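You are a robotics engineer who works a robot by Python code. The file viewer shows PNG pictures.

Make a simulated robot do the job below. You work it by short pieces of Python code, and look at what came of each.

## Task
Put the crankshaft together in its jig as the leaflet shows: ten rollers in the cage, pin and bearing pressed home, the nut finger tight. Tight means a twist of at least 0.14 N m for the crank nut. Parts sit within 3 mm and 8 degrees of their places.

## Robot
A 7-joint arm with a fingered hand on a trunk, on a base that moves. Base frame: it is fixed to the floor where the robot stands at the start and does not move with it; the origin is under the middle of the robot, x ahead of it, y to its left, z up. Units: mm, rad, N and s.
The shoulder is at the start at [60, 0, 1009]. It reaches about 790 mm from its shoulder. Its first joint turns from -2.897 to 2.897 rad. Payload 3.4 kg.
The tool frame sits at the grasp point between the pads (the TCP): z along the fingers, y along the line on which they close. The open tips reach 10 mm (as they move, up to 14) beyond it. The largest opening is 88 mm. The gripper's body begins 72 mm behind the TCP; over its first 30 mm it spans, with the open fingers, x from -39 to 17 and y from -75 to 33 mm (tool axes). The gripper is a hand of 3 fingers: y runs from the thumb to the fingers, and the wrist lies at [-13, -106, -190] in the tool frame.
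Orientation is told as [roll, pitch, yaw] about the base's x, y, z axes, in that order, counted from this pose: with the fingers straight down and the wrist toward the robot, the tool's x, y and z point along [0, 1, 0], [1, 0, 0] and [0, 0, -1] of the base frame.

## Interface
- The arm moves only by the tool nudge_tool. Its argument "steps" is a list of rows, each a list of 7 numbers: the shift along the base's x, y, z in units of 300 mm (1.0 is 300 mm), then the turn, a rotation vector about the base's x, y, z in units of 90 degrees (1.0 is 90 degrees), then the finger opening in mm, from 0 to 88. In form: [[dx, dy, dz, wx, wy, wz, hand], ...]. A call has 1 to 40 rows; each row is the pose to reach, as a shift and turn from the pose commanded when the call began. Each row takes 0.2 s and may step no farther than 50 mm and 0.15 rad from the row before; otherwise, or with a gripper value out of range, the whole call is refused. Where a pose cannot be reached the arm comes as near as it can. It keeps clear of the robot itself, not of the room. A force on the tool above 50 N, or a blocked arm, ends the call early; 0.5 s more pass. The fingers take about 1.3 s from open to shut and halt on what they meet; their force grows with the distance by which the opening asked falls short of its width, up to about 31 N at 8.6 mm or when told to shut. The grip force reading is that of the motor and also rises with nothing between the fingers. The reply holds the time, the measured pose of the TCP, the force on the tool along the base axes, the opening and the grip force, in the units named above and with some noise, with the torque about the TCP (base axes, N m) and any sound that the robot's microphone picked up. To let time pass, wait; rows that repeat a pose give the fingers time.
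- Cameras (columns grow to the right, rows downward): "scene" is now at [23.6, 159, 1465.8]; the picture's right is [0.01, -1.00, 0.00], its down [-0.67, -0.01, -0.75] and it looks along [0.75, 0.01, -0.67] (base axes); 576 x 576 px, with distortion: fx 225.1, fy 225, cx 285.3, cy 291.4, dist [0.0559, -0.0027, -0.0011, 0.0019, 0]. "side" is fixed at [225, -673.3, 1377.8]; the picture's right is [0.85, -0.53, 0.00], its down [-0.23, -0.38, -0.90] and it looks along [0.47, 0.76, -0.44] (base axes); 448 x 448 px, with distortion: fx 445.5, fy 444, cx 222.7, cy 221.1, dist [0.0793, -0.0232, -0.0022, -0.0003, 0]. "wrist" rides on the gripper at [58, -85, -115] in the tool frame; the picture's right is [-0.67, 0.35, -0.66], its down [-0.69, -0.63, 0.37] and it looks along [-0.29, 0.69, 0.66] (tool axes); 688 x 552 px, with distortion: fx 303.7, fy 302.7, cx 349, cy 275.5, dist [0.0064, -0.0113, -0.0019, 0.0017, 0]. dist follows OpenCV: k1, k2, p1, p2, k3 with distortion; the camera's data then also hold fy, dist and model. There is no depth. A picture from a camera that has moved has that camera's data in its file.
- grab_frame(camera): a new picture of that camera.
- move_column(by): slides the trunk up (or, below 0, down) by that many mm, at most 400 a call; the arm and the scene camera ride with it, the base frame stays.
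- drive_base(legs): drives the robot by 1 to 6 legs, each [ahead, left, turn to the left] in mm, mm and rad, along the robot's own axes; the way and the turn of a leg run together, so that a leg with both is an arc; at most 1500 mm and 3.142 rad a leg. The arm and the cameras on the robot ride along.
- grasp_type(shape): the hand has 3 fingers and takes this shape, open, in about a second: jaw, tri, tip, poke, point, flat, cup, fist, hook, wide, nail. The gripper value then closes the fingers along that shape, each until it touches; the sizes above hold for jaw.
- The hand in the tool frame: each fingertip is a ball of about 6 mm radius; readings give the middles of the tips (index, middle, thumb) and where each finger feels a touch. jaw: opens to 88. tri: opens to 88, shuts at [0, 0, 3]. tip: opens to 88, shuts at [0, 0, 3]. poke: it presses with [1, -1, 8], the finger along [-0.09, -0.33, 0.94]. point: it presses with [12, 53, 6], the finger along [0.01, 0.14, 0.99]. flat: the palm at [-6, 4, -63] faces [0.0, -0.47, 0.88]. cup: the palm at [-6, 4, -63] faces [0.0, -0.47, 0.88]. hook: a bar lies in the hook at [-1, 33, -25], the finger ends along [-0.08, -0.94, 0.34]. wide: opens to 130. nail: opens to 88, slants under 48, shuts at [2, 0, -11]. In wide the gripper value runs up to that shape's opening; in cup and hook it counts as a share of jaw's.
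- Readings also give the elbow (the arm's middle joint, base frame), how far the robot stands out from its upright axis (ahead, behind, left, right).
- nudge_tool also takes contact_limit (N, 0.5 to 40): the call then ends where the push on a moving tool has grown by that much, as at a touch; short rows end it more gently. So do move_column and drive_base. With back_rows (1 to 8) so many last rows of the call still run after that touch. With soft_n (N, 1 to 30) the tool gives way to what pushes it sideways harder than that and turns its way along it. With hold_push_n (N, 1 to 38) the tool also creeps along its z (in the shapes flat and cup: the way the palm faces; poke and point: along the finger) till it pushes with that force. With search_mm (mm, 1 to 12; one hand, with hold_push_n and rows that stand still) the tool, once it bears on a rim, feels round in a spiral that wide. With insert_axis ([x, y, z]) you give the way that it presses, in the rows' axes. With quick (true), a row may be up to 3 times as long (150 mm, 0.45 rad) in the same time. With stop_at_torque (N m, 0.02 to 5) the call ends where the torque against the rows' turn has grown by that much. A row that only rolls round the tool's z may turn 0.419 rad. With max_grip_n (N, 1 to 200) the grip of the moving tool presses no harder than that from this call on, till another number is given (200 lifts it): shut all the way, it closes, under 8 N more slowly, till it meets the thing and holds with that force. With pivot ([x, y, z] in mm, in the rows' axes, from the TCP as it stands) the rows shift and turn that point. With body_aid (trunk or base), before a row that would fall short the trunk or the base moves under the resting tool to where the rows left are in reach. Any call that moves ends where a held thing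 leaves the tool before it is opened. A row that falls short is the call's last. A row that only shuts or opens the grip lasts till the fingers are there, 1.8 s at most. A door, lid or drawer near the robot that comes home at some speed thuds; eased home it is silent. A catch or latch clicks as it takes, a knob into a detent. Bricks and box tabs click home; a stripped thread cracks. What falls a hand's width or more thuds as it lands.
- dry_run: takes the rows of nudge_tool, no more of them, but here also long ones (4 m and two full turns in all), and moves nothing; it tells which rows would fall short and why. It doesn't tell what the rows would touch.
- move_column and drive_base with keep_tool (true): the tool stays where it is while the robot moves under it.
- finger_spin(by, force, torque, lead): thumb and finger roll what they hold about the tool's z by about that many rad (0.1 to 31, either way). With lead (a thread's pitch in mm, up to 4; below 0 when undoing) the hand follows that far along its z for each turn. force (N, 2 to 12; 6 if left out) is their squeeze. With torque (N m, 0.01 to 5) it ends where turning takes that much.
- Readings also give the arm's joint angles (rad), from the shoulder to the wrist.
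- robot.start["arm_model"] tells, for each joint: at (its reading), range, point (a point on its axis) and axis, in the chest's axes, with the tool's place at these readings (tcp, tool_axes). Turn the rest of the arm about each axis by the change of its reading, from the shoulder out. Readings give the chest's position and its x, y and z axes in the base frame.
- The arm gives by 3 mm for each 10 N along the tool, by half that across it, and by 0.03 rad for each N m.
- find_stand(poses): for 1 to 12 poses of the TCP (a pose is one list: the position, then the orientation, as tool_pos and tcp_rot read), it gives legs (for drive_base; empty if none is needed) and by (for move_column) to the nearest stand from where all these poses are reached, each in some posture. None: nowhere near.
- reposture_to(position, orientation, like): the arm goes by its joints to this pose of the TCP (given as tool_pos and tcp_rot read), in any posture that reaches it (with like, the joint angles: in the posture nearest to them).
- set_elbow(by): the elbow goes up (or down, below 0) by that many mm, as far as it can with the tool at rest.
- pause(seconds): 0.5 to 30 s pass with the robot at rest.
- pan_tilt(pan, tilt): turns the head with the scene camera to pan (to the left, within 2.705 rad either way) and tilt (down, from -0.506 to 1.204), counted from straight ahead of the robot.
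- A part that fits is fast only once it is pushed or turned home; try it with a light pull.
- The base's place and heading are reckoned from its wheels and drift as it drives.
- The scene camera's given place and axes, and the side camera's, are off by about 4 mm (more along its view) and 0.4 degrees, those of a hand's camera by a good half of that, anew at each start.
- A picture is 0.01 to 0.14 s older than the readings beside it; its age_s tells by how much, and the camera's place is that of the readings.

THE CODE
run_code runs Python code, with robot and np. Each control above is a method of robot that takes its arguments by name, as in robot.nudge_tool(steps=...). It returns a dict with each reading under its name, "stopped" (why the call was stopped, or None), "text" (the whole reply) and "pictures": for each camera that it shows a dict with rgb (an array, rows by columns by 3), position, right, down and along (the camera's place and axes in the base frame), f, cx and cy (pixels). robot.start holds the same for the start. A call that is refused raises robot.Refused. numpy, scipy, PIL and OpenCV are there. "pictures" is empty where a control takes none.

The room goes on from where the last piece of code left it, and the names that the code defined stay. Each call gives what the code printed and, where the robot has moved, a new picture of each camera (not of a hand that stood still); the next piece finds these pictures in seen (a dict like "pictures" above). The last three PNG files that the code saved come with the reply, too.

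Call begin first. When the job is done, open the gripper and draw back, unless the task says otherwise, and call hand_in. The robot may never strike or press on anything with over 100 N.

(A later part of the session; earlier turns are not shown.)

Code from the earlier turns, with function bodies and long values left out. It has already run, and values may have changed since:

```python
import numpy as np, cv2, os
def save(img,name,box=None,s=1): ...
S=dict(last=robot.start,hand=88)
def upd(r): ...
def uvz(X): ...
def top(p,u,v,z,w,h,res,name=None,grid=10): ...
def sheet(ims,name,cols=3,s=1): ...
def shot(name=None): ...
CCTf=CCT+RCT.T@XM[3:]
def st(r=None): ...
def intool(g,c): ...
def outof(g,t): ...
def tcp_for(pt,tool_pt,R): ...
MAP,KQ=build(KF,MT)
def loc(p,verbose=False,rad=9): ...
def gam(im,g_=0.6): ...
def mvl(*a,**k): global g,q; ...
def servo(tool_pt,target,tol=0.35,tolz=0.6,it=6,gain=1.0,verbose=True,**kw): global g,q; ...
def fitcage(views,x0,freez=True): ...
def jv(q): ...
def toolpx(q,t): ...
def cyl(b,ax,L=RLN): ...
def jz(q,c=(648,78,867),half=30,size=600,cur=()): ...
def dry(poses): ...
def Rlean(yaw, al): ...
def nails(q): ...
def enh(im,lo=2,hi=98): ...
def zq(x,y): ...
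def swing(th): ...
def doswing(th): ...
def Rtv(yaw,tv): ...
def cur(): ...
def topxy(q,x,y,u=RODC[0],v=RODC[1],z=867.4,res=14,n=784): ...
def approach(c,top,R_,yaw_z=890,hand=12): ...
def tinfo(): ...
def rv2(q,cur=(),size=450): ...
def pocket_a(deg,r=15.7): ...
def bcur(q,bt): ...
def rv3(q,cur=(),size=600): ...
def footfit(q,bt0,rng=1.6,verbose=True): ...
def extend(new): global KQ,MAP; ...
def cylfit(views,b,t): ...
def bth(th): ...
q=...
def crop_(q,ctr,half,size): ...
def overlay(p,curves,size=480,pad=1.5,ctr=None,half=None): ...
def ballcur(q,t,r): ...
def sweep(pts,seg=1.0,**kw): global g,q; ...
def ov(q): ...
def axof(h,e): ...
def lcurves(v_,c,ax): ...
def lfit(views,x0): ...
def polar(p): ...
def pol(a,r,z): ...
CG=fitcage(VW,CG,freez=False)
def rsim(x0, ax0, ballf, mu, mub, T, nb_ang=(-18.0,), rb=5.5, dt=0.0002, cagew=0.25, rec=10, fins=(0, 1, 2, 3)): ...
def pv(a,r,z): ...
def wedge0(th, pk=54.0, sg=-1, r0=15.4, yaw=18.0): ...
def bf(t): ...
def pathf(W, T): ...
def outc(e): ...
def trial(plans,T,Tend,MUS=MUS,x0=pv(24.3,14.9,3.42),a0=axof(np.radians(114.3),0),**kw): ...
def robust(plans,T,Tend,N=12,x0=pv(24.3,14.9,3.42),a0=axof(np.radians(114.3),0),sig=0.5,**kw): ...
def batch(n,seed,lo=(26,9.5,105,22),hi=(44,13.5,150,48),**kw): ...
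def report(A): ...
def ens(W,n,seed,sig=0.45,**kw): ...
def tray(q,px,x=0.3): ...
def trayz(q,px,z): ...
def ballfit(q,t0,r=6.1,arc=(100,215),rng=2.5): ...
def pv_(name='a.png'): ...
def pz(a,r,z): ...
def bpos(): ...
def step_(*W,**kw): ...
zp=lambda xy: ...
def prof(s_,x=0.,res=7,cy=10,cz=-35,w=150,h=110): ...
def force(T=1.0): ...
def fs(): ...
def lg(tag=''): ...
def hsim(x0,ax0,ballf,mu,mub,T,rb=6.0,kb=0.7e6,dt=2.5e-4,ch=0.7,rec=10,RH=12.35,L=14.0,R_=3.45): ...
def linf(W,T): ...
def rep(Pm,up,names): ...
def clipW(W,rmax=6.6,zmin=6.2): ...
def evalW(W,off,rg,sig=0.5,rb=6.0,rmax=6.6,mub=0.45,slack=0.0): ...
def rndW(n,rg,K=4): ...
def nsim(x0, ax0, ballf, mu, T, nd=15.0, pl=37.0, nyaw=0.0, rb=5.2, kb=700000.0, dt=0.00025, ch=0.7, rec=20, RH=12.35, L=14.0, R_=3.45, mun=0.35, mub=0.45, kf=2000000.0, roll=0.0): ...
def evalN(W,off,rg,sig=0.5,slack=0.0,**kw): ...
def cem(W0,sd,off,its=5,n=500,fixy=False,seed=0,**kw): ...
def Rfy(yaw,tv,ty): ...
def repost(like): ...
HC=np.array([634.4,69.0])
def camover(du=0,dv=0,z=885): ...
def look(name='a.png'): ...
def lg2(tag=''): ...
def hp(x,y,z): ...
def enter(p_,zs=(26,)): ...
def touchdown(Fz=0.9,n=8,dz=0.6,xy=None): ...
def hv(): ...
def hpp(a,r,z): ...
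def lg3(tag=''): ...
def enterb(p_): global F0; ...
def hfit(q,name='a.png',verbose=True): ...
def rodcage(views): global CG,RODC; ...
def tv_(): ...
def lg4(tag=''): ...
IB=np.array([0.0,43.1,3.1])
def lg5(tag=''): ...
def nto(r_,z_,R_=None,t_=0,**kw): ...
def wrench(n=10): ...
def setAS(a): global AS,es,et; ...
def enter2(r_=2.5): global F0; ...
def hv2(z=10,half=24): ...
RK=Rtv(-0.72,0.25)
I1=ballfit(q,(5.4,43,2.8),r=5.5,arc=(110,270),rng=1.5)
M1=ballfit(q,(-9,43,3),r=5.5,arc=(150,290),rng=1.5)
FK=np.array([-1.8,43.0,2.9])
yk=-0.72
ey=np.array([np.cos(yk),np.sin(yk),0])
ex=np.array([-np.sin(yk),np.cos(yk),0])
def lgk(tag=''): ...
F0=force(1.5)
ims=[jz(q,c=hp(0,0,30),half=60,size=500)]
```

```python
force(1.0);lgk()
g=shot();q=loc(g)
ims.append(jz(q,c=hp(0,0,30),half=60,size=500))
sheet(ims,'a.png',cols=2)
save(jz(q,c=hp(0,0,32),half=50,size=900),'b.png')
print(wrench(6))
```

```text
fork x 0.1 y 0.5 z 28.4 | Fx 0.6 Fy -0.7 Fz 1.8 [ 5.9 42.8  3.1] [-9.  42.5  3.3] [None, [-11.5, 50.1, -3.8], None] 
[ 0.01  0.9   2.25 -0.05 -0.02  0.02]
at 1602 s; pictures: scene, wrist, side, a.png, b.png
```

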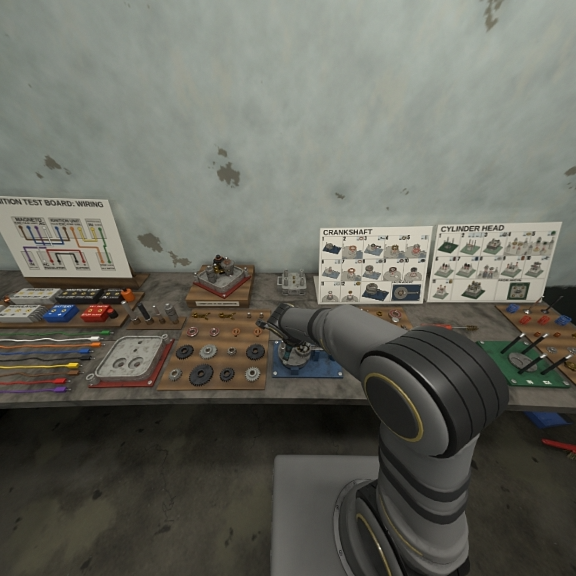

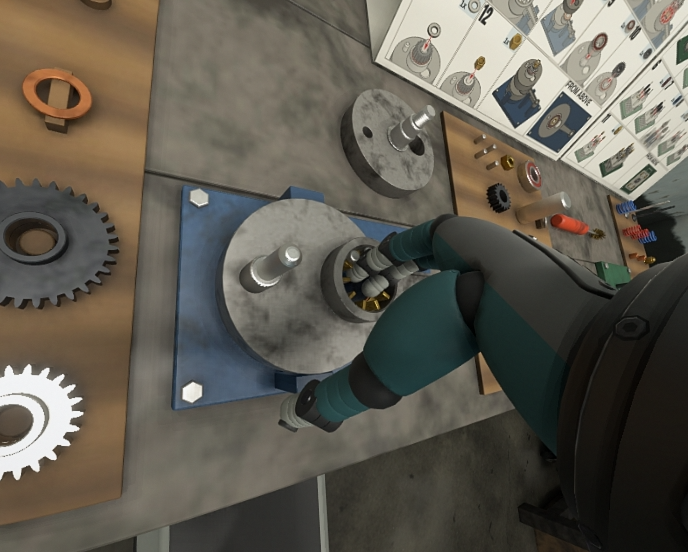

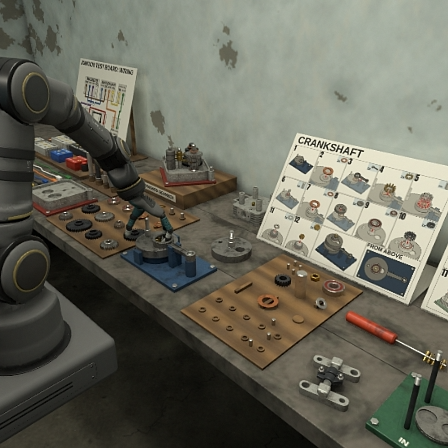

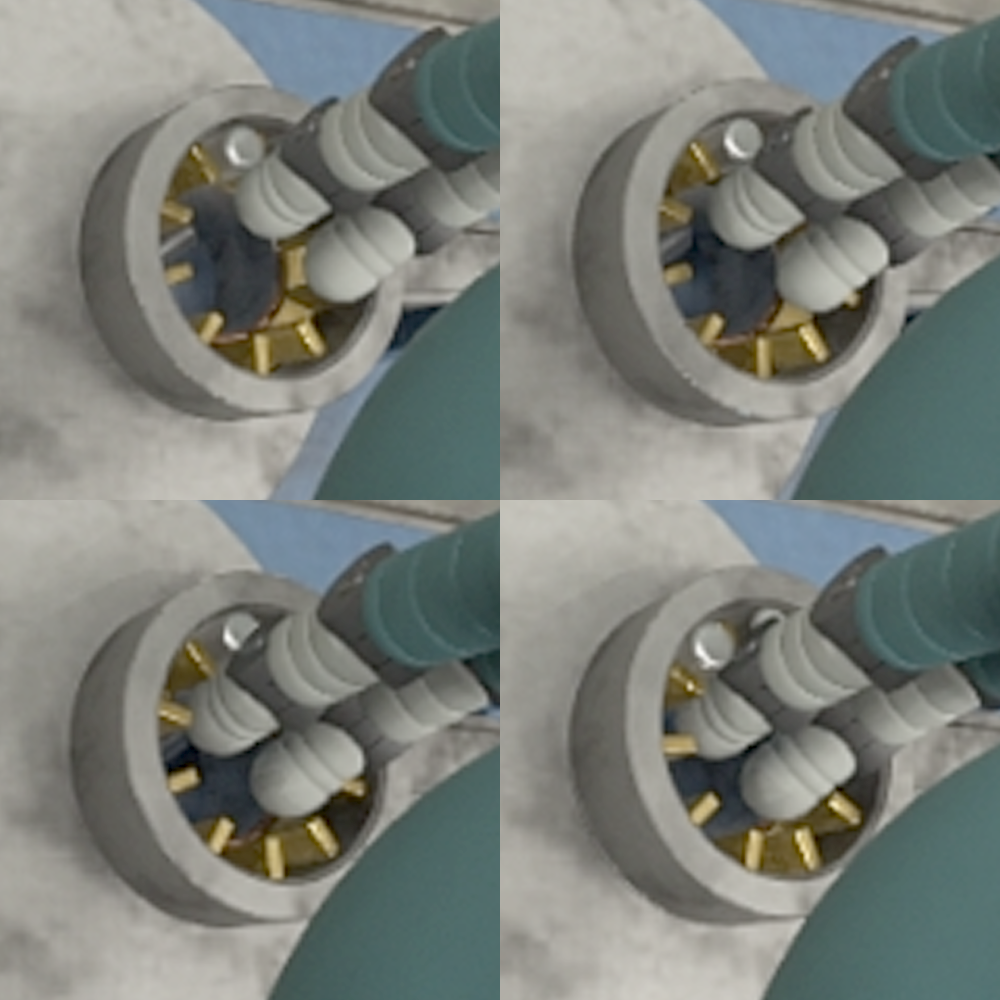

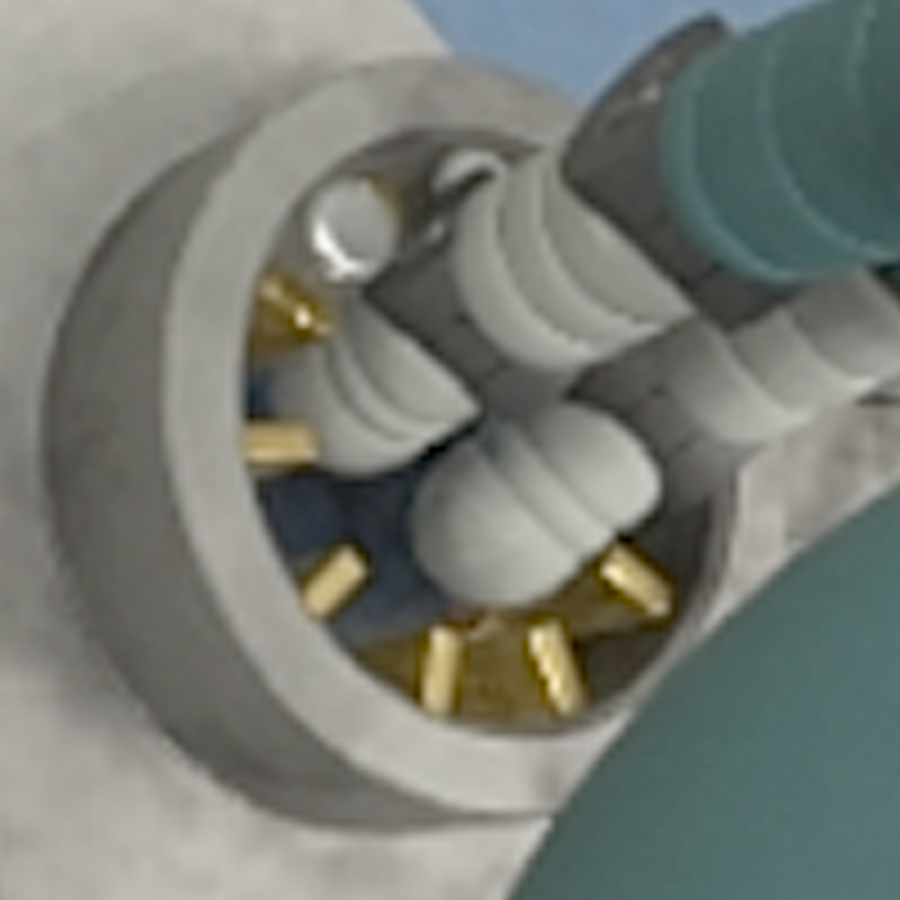

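```python
def fs():
    L=S['last'];return uvz(np.array(L.get('mean force',L['ft_force'])))
mvl(d=hp(0,0,38)-outof(q,FK),step=3,hold=3);lgk()
mvl(d=hp(0,0,70)-outof(q,FK),step=10,hold=3);lgk()
im=q['rgb'];save(gam(im[200:320,330:480].copy(),0.6),'a.png',s=7)
save(jz(q,c=hp(0,0,32),half=50,size=700),'b.png')
```

```text
fork x 0.3 y -0.4 z 37.7 | Fx -0.1 Fy -0.0 Fz 0.2 [ 5.9 42.8  3.1] [-9.  43.2  2.5] None 
 fork x -0.7 y -0.6 z 70.2 | Fx -0.4 Fy 0.2 Fz 0.2 [ 5.9 42.8  3.1] [-9.  43.2  2.5] None 
at 1608 s; pictures: scene, wrist, side, a.png, b.png
```

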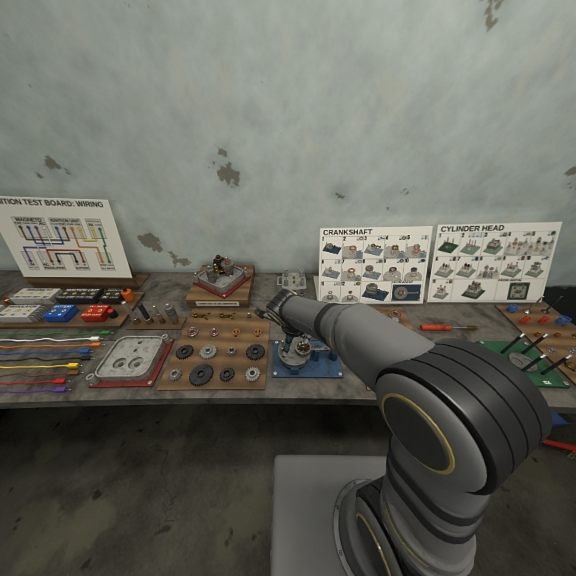

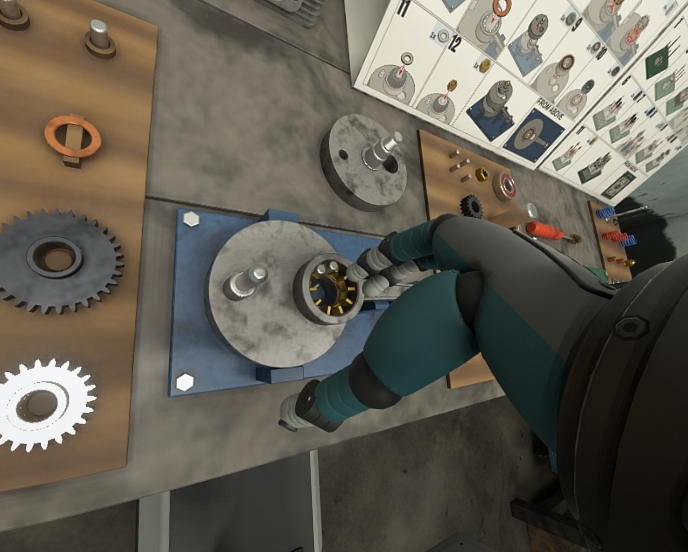

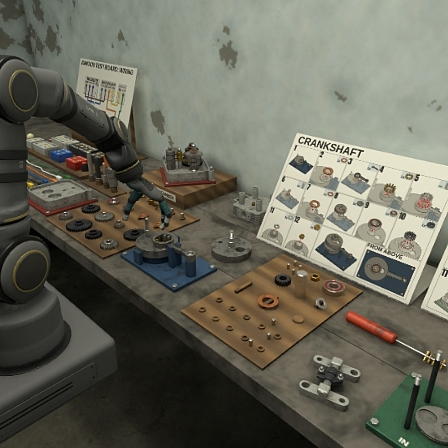

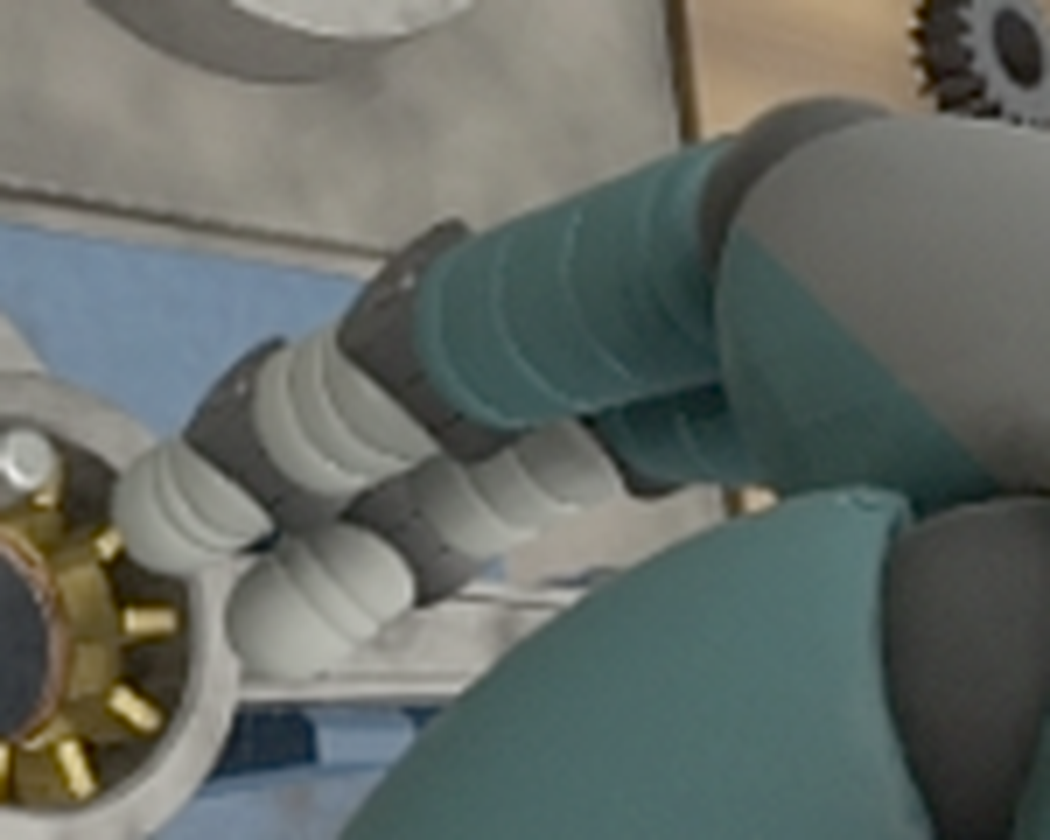

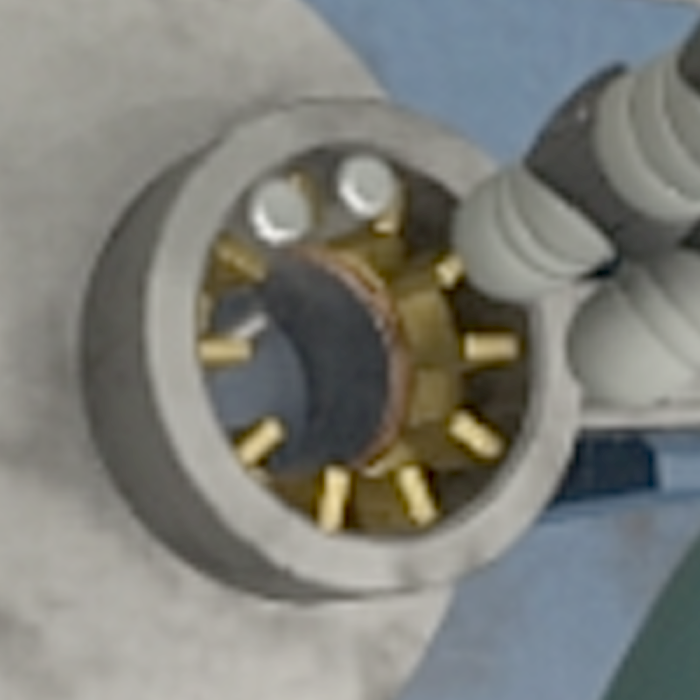

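```python
from scipy.optimize import least_squares
def bpx(px,x):
    r=least_squares(lambda a:toolpx(q,(x,a[0],a[1])).ravel()-np.array(px),[43,0]);return np.r_[x,r.x]
zz=lambda a,b:(330+a/7-0.43,200+b/7-0.43)
for n_,p_,xs in [('mb',(290,620),[-9]),('mD',(415,545),[-9,-8]),('mP',(640,435),[-9,-7]),('ib',(178,508),[5.1]),('iD',(265,435),[5.5,6.5]),('iP',(430,345),[6,7,8]),('iM',(810,210),[8,10,12])]:
    print(n_,[bpx(zz(*p_),x).round(1) for x in xs])
```

```text
mb [array([-9. , 42.2,  1.7])]
mD [array([ -9. ,  44.6, -12.3]), array([ -8. ,  42.6, -13.8])]
mP [array([ -9. ,  44.6, -35.5]), array([ -7. ,  40.7, -37.9])]
ib [array([ 5.1, 43.1,  2.8])]
iD [array([ 5.5, 46.8, -6.8]), array([ 6.5, 44.3, -8.9])]
iP [array([  6. ,  44.8, -26.6]), array([  7. ,  42.3, -28.3]), array([  8. ,  39.8, -30. ])]
iM [array([  8. ,  28.4, -64.5]), array([ 10. ,  23.9, -66.5]), array([ 12. ,  19.4, -68.5])]
at 1608 s; pictures: none, as the robot has not moved
```

```python
X=np.array([uvz(x) for x in MAP['X']]);sd=np.sqrt(np.trace(MAP['cov'],axis1=1,axis2=2))
m=(X[:,0]>560)&(X[:,0]<710)&(X[:,1]>-60)&(X[:,1]<180)&(sd<1.0)&(X[:,2]<846)&(X[:,2]>803)
print(np.round(X[m][np.argsort(X[m][:,1])],1)[:70])
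CG[2]=np.radians(16);rodcage([q])
save(top(q,635,60,815,280,200,3,grid=20),'a.png')
```

```text
[[683.1 -49.7 808.4]
 [683.1 -49.7 808.4]
 [683.1 -49.7 808.4]
 [687.7 -46.5 814.1]
 [687.7 -46.5 814.1]
 [687.7 -46.5 814.1]
 [696.7 -45.8 813.5]
 [696.7 -45.8 813.5]
 [696.7 -45.8 813.5]
 [613.2 -42.3 810. ]
 [613.2 -42.3 810. ]
 [613.2 -42.3 810. ]
 [613.2 -42.3 810. ]
 [696.7 -39.8 813.1]
 [696.7 -39.8 813.1]
 [696.7 -39.8 813.1]
 [696.7 -39.8 813.1]
 [692.8 -39.5 813.6]
 [692.8 -39.5 813.6]
 [692.8 -39.5 813.6]
 [692.8 -39.5 813.5]
 [692.8 -39.5 813.5]
 [692.8 -39.5 813.5]
 [692.8 -39.5 813.5]
 [690.4 -37.5 811.9]
 [690.4 -37.5 811.9]
 [690.4 -37.5 811.9]
 [612.2 -32.5 810.8]
 [612.2 -32.5 810.8]
 [612.2 -32.5 810.8]
 [612.2 -32.5 810.8]
 [612.2 -32.5 810.8]
 [612.2 -32.5 810.8]
 [610.3 -30.4 810.9]
 [610.3 -30.4 810.9]
 [610.3 -30.4 810.9]
 [570.  -25.7 809.8]
 [570.  -25.7 809.8]
 [570.  -25.7 809.8]
 [614.2 -23.9 809.9]
 [614.2 -23.9 809.9]
 [614.2 -23.9 809.9]
 [614.2 -23.9 809.9]
 [572.6 -21.8 810.6]
 [572.6 -21.8 810.6]
 [572.6 -21.8 810.6]
 [608.2 -18.7 810.7]
 [608.2 -18.7 810.7]
 [608.2 -18.7 810.7]
 [608.2 -18.7 810.7]
 [608.2 -18.7 810.7]
 [612.3 -18.5 809.6]
 [612.3 -18.5 809.6]
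 [612.3 -18.5 809.6]
 [612.3 -18.5 809.6]
 [612.3 -18.5 809.6]
 [598.  -18.1 809.7]
 [598.  -18.1 809.7]
 [598.  -18.1 809.7]
 [598.  -18.1 809.7]
 [598.  -18.1 809.7]
 [598.  -18.1 809.7]
 [625.2 -15.1 809.7]
 [625.2 -15.1 809.7]
 [625.2 -15.1 809.7]
 [625.2 -15.1 809.7]
 [625.2 -15.1 809.7]
 [625.2 -15.1 809.7]
 [625.2 -15.1 809.7]
 [615.9 -15.1 810.7]]
rod [634.79  68.48 867.4 ] cage [633.28  68.81] 20.4
at 1608 s; pictures: a.png
```

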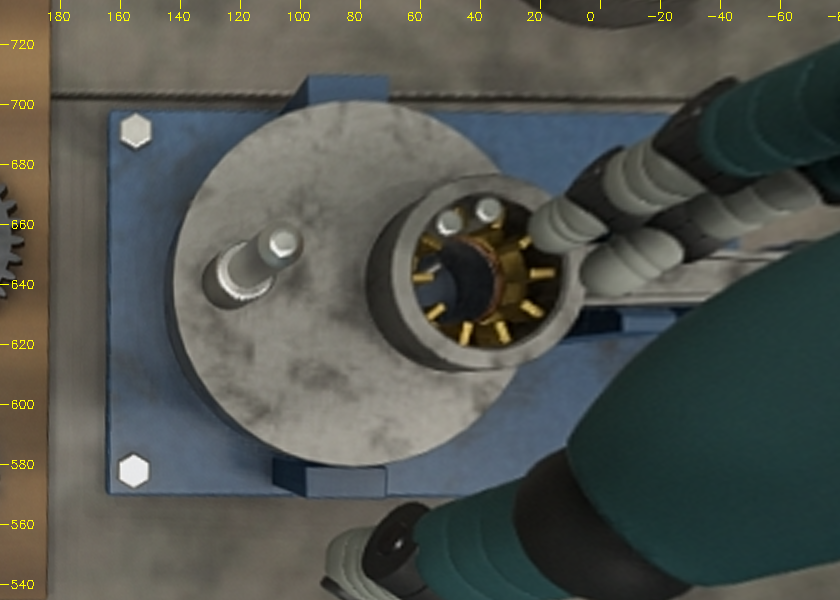

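```python
RODC=np.array([633.6,68.8,867.4])
MB=np.array([-9.1,43.3,2.8]);IBk=np.array([5.1,42.9,2.8])
IB_tip=IB.copy();IB=MB
def orbit(a0,a1,r=13.2,z=868.0):
    mvl(d=pol(a0,r,z+5)-outof(q,MB),step=10);servo(MB,pol(a0,r,z+4),tol=0.6,tolz=1.5,verbose=False)
    global F0
    F0=force(1.0)
    mvl(d=pol(a0,r,z)-outof(q,MB),step=1.5,hold=4,contact_limit=2.5);print('ball',polar(outof(q,MB)),'F',fs()-F0,S['last']['stopped'])
    im0=jz(q,c=hp(0,0,32),half=50,size=500)
    sweep([pol(a,r,z) for a in np.linspace(a0,a1,7)[1:]],seg=1.0,contact_limit=3);print('ball',polar(outof(q,MB)),'F',fs()-F0)
    im1=jz(q,c=hp(0,0,32),half=50,size=500)
    mvl(d=(0,0,8),step=3)
    return [im0,im1,jz(q,c=hp(0,0,32),half=50,size=500)]
ims=orbit(254,212);sheet(ims,'a.png',cols=3)
```

```text
ball [-108.12   13.75  868.36] F [-0.21 -0.12  0.62] None
  t 1613.8 gap 72.2 grip 0.1 tips [ 5.9 42.8  3.1] [  0.5 -43.4   2. ] touch None F [0.4, -0.9, -0.2] stopped in row 4: the force on the tool changed by as much as was asked; the commanded pose now lies on the row's line, as far along as the tool got
  ball at [628.8   56.71 868.25]
ball [-111.67   13.    868.25] F [-0.01 -1.04 -0.31]
at 1615 s; pictures: scene, wrist, side, a.png
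```

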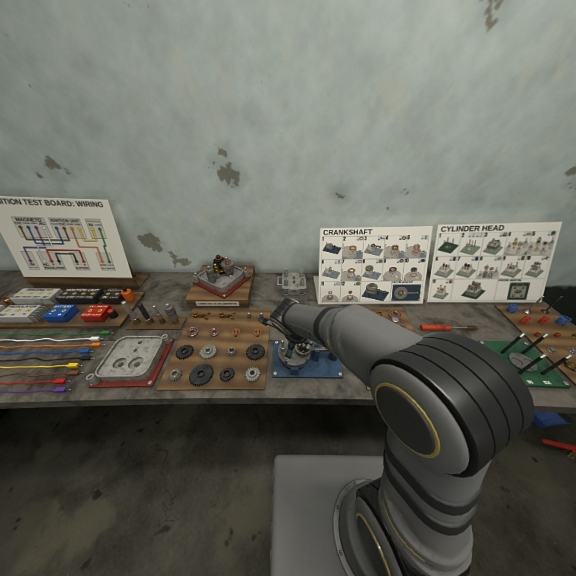

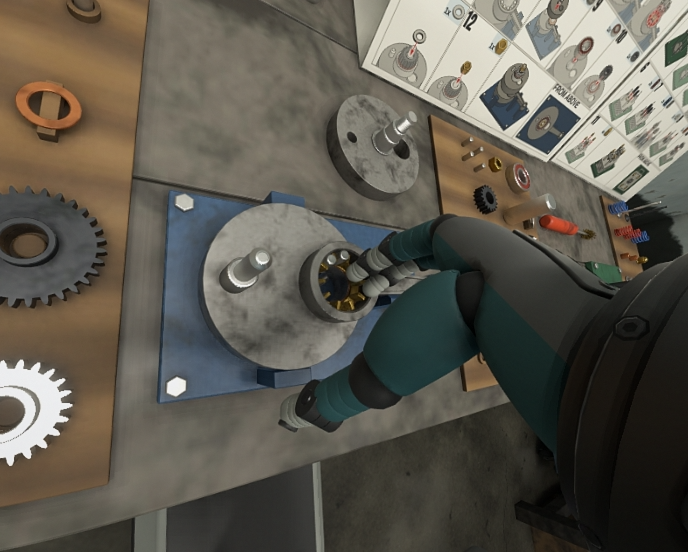

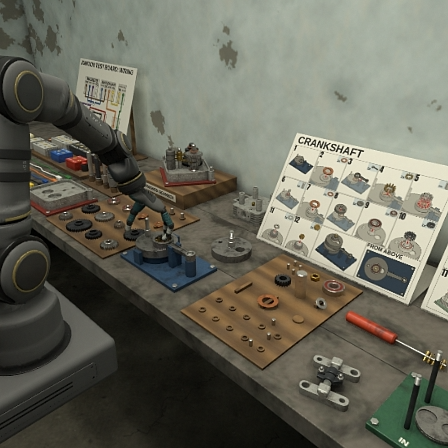

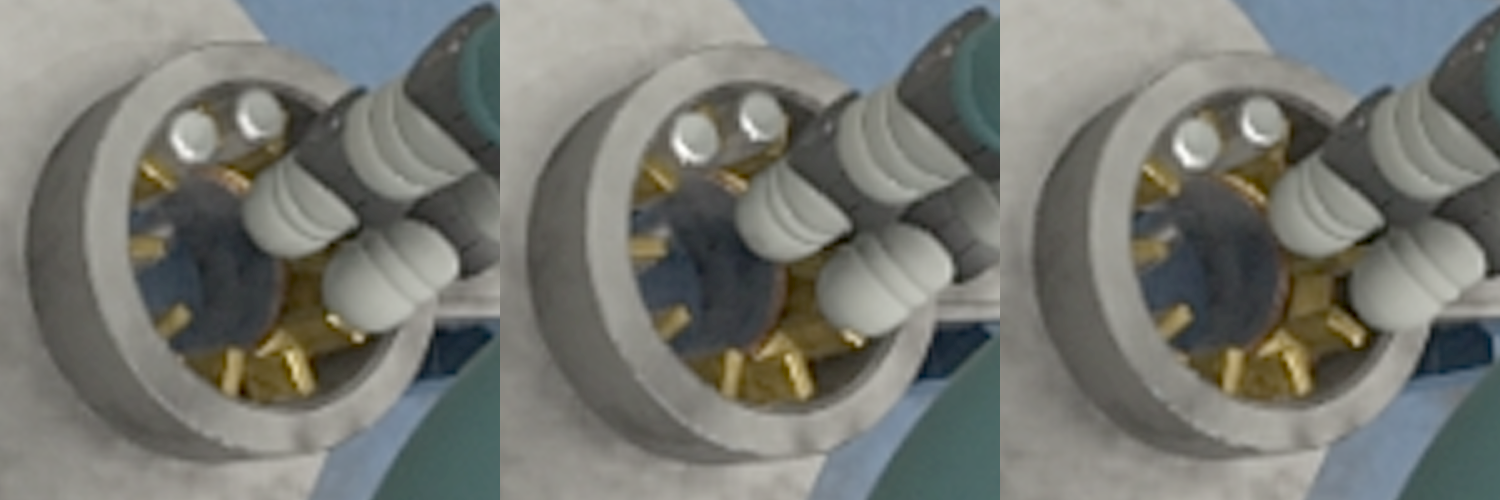

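```python
def orbit(a0,a1,r=13.0,z=868.0,lim=6):
    mvl(d=pol(a0,r,z+5)-outof(q,MB),step=10);servo(MB,pol(a0,r,z+4),tol=0.6,tolz=1.5,verbose=False)
    global F0
    F0=force(1.0)
    mvl(d=pol(a0,r,z)-outof(q,MB),step=1.5,hold=4,contact_limit=4);print('ball',polar(outof(q,MB)),'F',fs()-F0,S['last']['stopped'])
    im0=jz(q,c=hp(0,0,32),half=50,size=500)
    sweep([pol(a,r,z) for a in np.linspace(a0,a1,7)[1:]],seg=1.0,contact_limit=lim);print('ball',polar(outof(q,MB)),'F',fs()-F0)
    im1=jz(q,c=hp(0,0,32),half=50,size=500)
    mvl(d=(0,0,8),step=3)
    return [im0,im1,jz(q,c=hp(0,0,32),half=50,size=500)]
ims=orbit(252,212);sheet(ims,'a.png',cols=3)
```

```text
ball [-108.92   12.5   869.06] F [-0.32 -0.33  1.46] None
  t 1622.5 gap 72.2 grip 0.1 tips [ 5.9 42.8  3.1] [  0.5 -43.4   2. ] touch None F [0.06, -0.2, 0.96] 
  ball at [623.03  60.8  867.77]
ball [-142.87   13.26  867.77] F [-0.16 -0.14  1.22]
at 1625 s; pictures: scene, wrist, side, a.png
```

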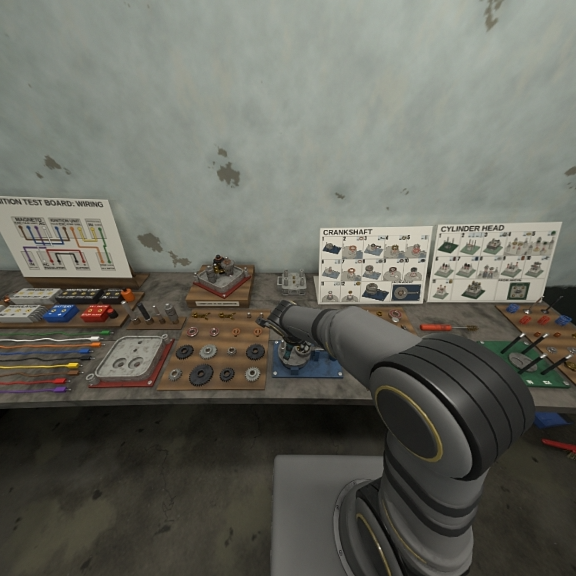

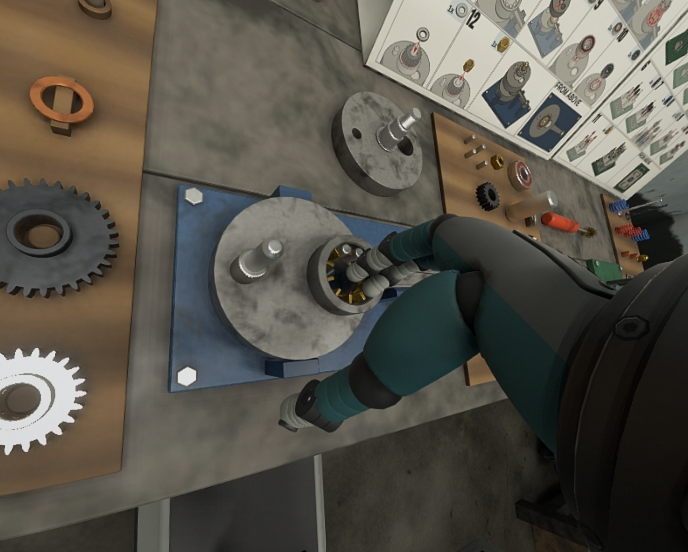

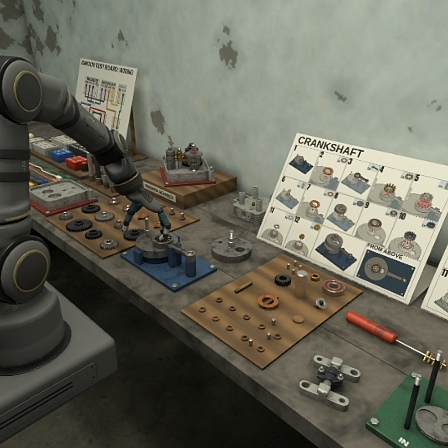

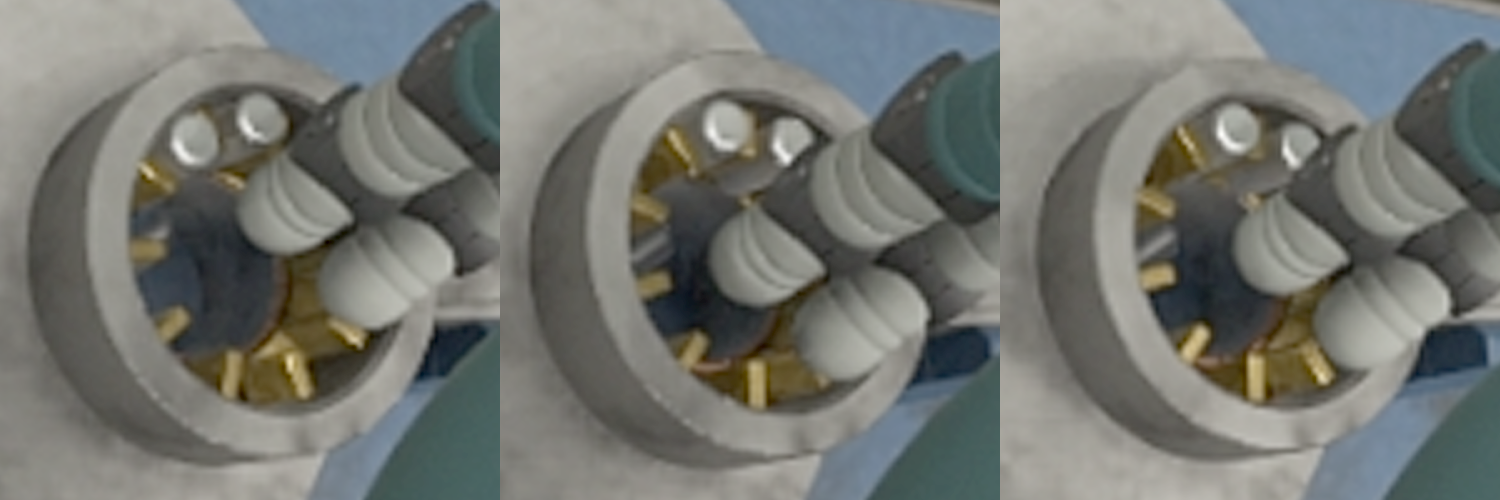

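```python
CG[2]=np.radians(-2);CG=fitcage([q],[RODC[0],RODC[1],CG[2],863.68],freez=False);print(CG[:2],np.degrees(CG[2]))
a0=np.degrees(CG[2])+18+216
ims=orbit(a0,a0-42,z=867.8)
CG=fitcage([q],[RODC[0],RODC[1],CG[2]-np.radians(28),863.68],freez=False);print(CG[:2],np.degrees(CG[2]))
sheet(ims,'a.png',cols=3)
```

```text
[633.09  69.46] -0.37641649127067456
at [601.01  91.86 881.65] cmd [601.36  91.22 882.03] t 1628.8 gap 72.3 grip 0.0 tips [[5.9, 42.8, 3.1], [-8.7, 41.7, 2.9], [0.5, -43.4, 2.0]] touch [None, [-8.0, 44.8, 8.5], None] F [-0.8, 0.6, 0.8] T [0.0, 0.04, -0.06] stop stopped in row 4: the force on the tool changed by as much as was asked; the commanded pose now lies on the row's line, as far along as the tool got
ball [-120.44   13.18  869.63] F [-0.6   0.54  0.65] stopped in row 4: the force on the tool changed by as much as was asked; the commanded pose now lies on the row's line, as far along as the tool got
  t 1634.0 gap 72.3 grip 0.1 tips [ 5.9 42.8  3.1] [  0.5 -43.4   2. ] touch None F [-0.2, 0.5, 0.3] stopped in row 15: the force on the tool changed by as much as was asked; the commanded pose now lies on the row's line, as far along as the tool got
  ball at [620.23  65.89 867.83]
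ball [-167.71   13.69  867.83] F [-0.03  0.3   0.15]
[633.6  68.8] -28.376416491270675
at 1637 s; pictures: scene, wrist, side, a.png
```

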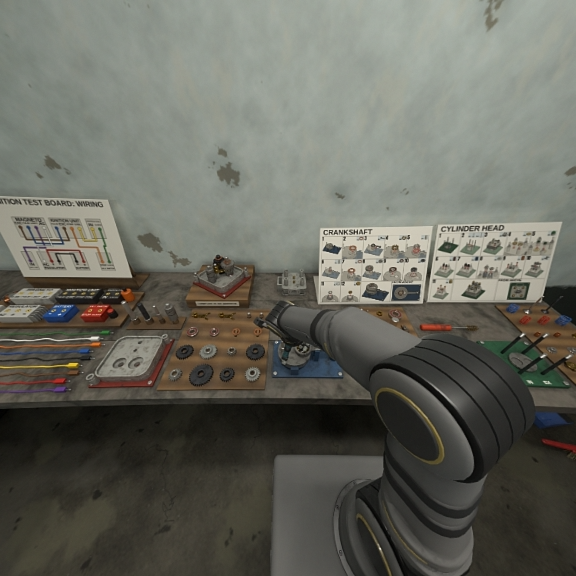

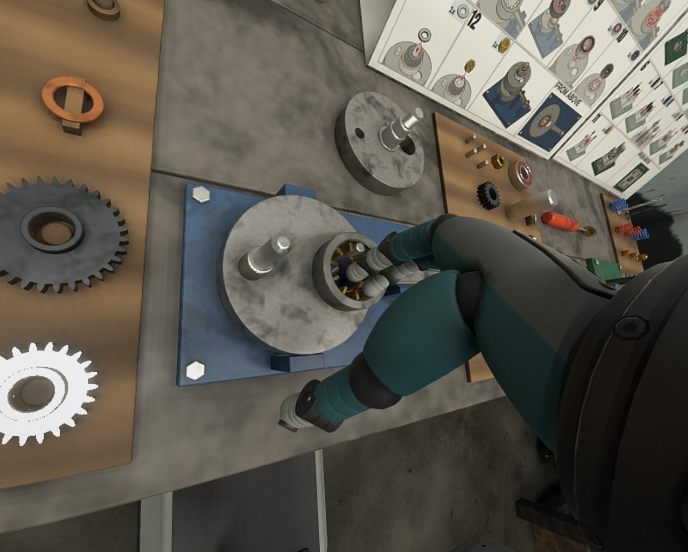

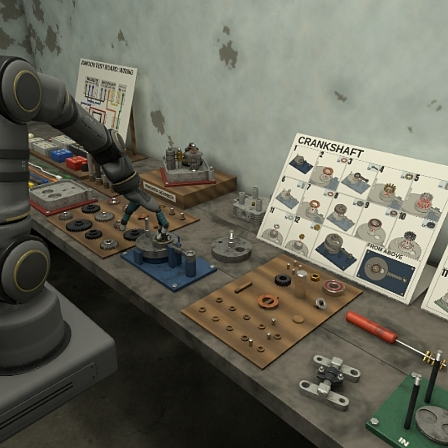

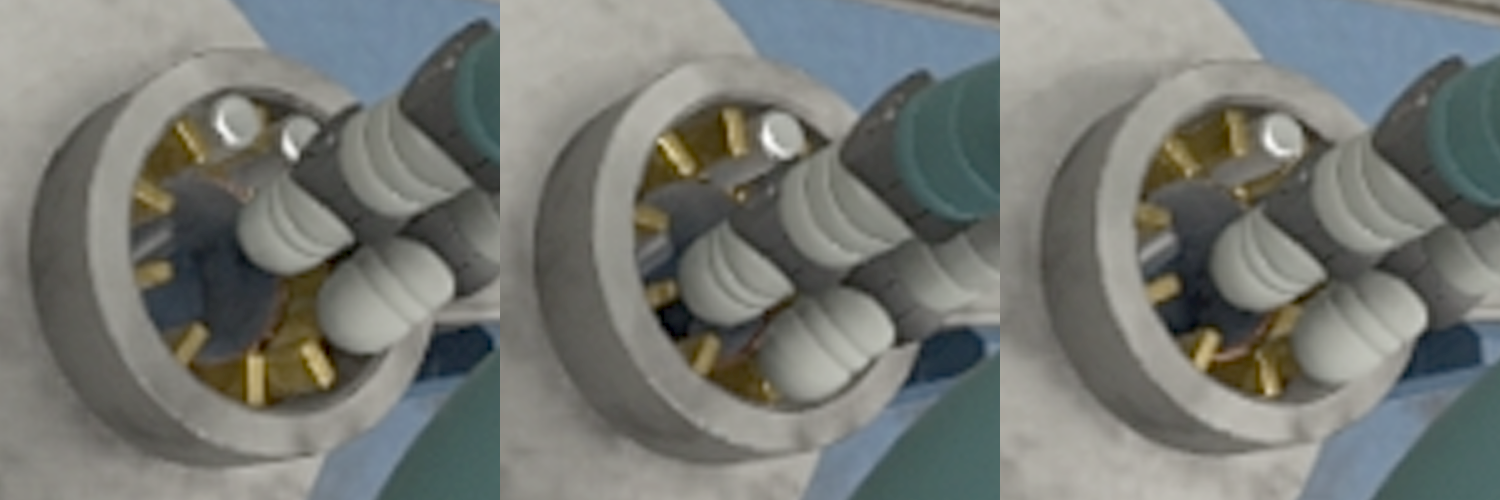

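```python
mvl(d=(0,0,25),step=12)
c_=HC-uvz(S['cR']@(CCTf-FK))[:2]*0.8
mvl(d=np.r_[c_,915]-outof(q,FK))
qa=q
hf=hfit(q,None)
sheet([hf['im'],gam(top(q,RODC[0],RODC[1],863.7,56,56,10,grid=5),0.7)],'a.png',cols=2)
```

```text
c [4.7 1.3] ang 16 r 4.9 head 303 along 1.4 off 4.7 len 12.4 wid 1.6
at 1639 s; pictures: scene, wrist, side, a.png
```

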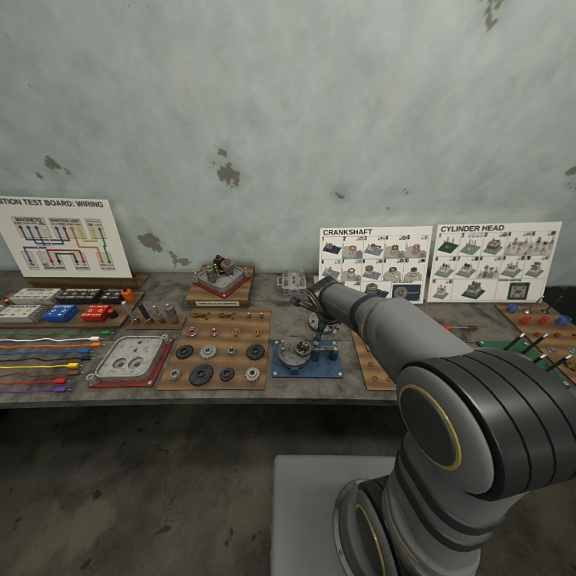

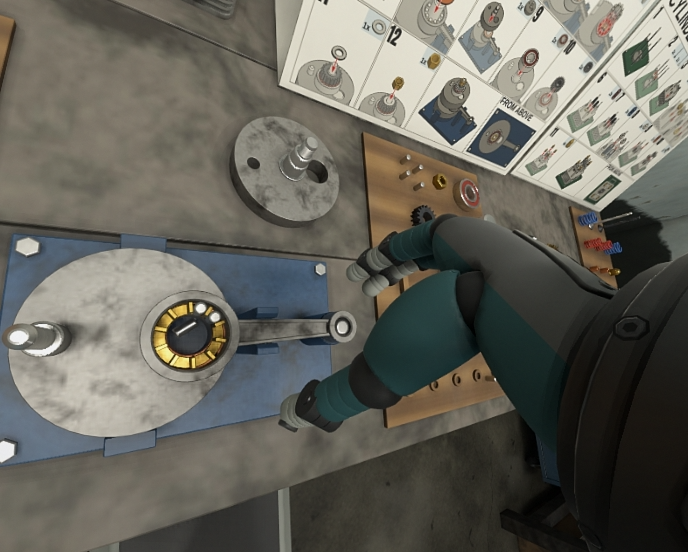

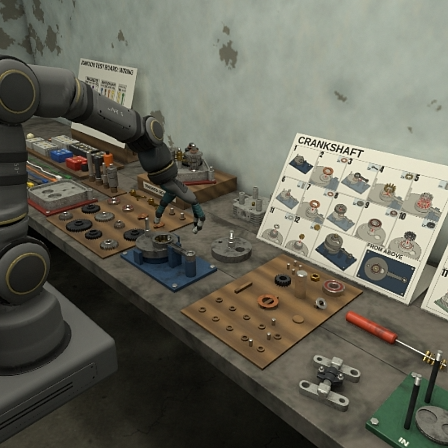

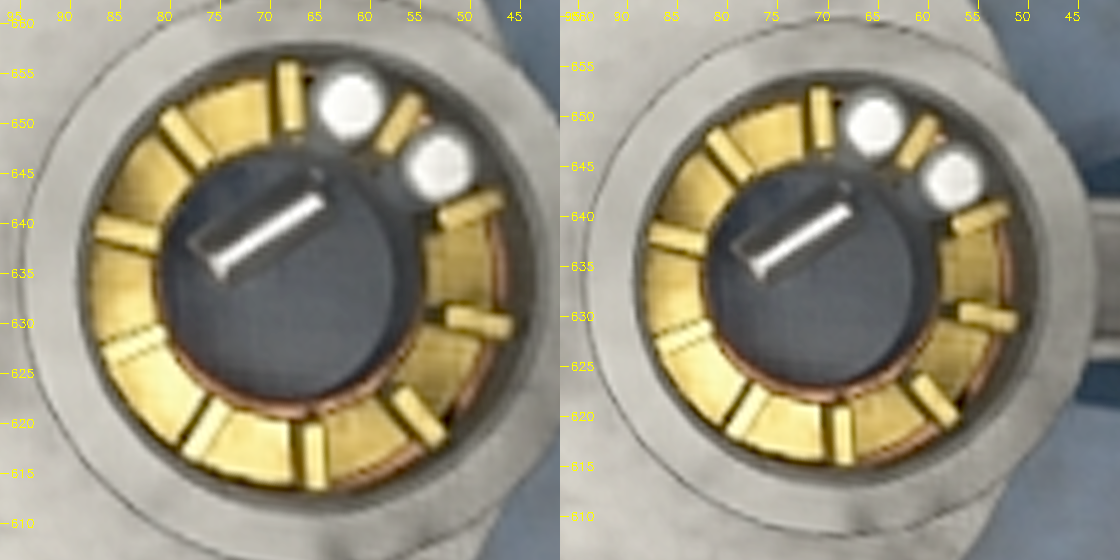

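```python
CG[2]=np.radians(5);rodcage([qa])
mvl(d=pol(239,13,885)-outof(q,MB))
ims=orbit(239,205,z=867.8)
def look2(name='a.png',z=915):
    global hf,qa
    p_=outof(q,FK)
    if p_[2]<893: mvl(d=(0,0,895-p_[2]),step=12)
    c_=HC-uvz(S['cR']@(CCTf-FK))[:2]*0.8
    mvl(d=np.r_[c_,z]-outof(q,FK));qa=q
    hf=hfit(q,None)
    sheet([hf['im'],gam(top(q,RODC[0],RODC[1],863.7,56,56,10,grid=5),0.7)],name,cols=2)
look2();CG[2]=np.radians(-19);rodcage([qa])
```

```text
rod [633.67  69.   867.4 ] cage [633.86  69.54] 3.8
at [601.88  91.77 879.91] cmd [601.71  91.33 880.03] t 1644.9 gap 72.1 grip 0.0 tips [[5.9, 42.8, 3.1], [-9.1, 43.7, 3.2], [0.5, -43.4, 2.0]] touch [None, [-6.8, 46.0, 5.8], None] F [0.18, 0.31, 1.39] T [-0.02, 0.01, 0.01] stop stopped in row 5: the force on the tool changed by as much as was asked; the commanded pose now lies on the row's line, as far along as the tool got
ball [-119.96   12.91  868.12] F [0.16 0.44 1.25] stopped in row 5: the force on the tool changed by as much as was asked; the commanded pose now lies on the row's line, as far along as the tool got
  t 1649.6 gap 73.2 grip 0.1 tips [ 5.9 42.8  3.1] [  0.5 -43.4   2. ] touch [None, [-10.0, 44.3, 9.9], None] F [0.79, -0.57, 0.97] 
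  ball at [622.9   63.59 868.93]
ball [-153.35   12.06  868.93] F [ 0.56 -0.56  0.83]
c [4.6 1.4] ang 17 r 4.8 head 303 along 1.3 off 4.7 len 12.4 wid 1.8
rod [633.85  69.19 867.4 ] cage [633.38  69.45] -14.7
at 1655 s; pictures: scene, wrist, side, a.png
```

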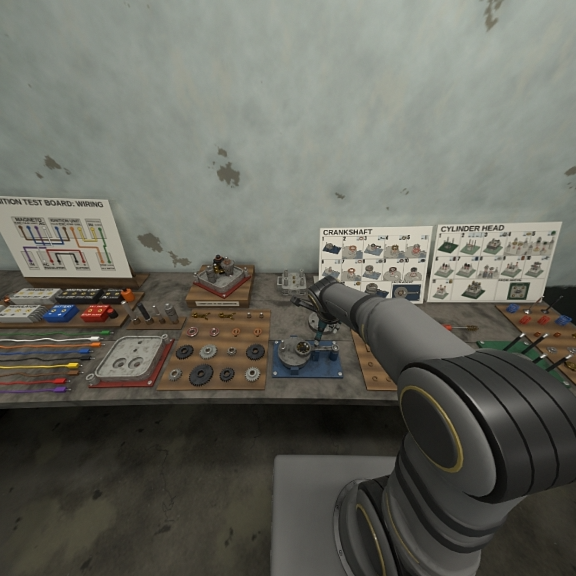

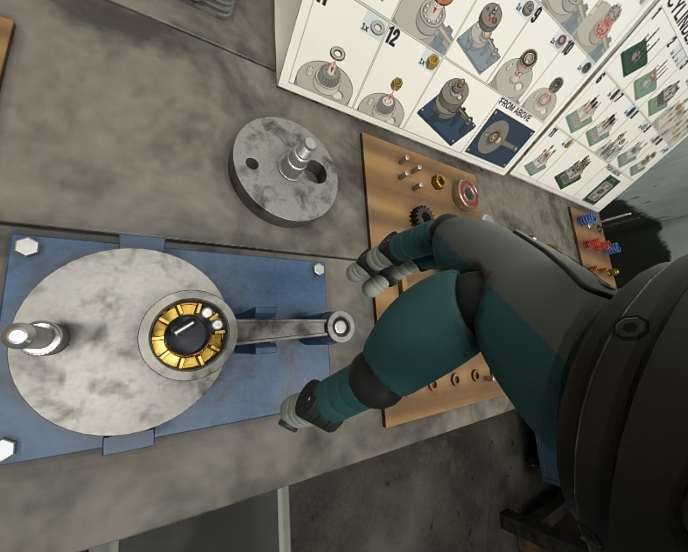

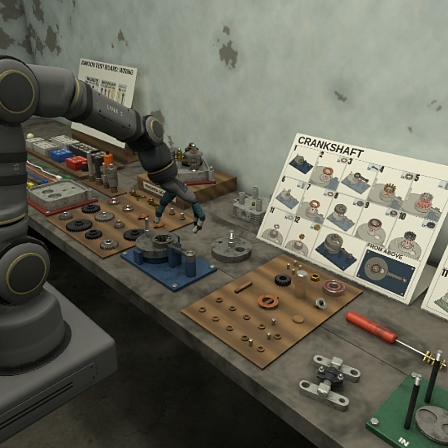

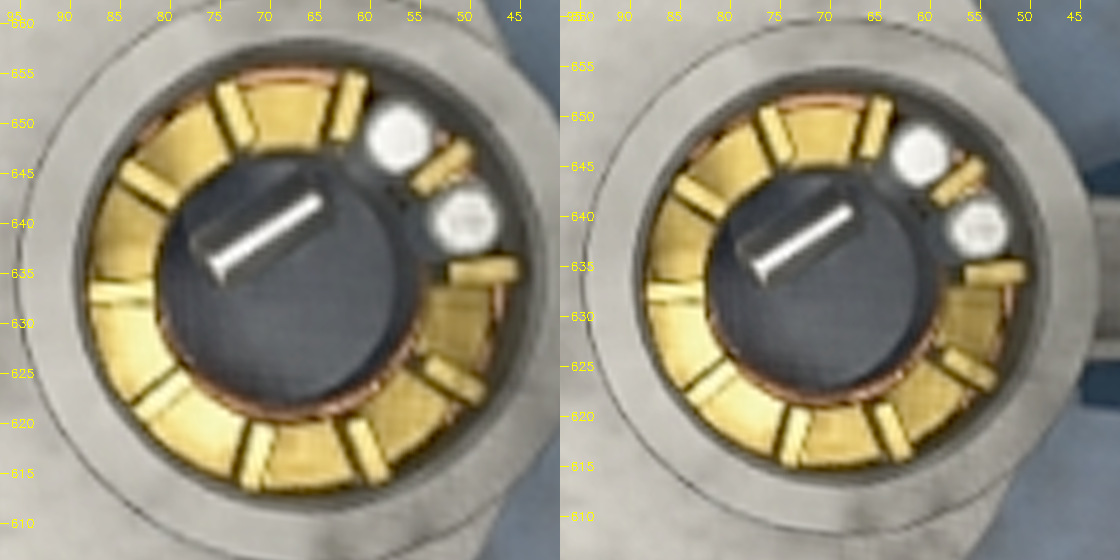

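```python
yk=-0.96;ey=np.array([np.cos(yk),np.sin(yk),0]);ex=np.array([-np.sin(yk),np.cos(yk),0])
RK=Rtv(yk,0.05);FK=np.array([-2.0,43.1,2.9])
def fk(x,y,z): return hp(0,0,z)+x*ex+y*ey
new=[]
mvl(d=(0,0,15))
for p_ in [fk(15,20,110),fk(-15,0,100),fk(0,-2,75),fk(0,-2,52)]:
    mvl(tcp_for(p_,FK,RK),RK,contact_limit=8 if p_[2]<900 else None) if p_[2]<900 else mvl(tcp_for(p_,FK,RK),RK)
    new.append(g);print(S['last']['joint angles'],q['nin'],q['sig'],S['last']['stopped'])
extend(new);q=loc(g);print(q['nin'],q['sig'],outof(q,FK)-hp(0,0,0))
print('post in tool',intool(q,(635.5,131.5,900)),'thumb',outof(q,(0.5,-43.4,2)))
```

```text
[-0.442, 0.204, 0.154, 1.848, -0.693, 1.18, 1.857] 114 0.2465928061191891 None
[-0.471, 0.113, 0.176, 1.998, -0.686, 1.157, 1.932] 145 0.19185807192725368 None
[-0.478, 0.208, 0.173, 1.967, -0.714, 1.115, 1.983] 86 0.29908517368644927 None
[-0.483, 0.255, 0.166, 1.991, -0.745, 1.063, 2.037] 53 0.27571017515163665 None
pts 3016 obs 15373 of 19056 med px 0.17
[np.float64(0.25), np.float64(0.76), np.float64(0.91), np.float64(1.02)]
399 0.06694491735339007 [ 0.44  2.46 52.4 ]
post in tool [ 33.06  -6.44 -11.37] thumb [587.21 143.51 888.64]
at 1660 s; pictures: scene, wrist, side
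```

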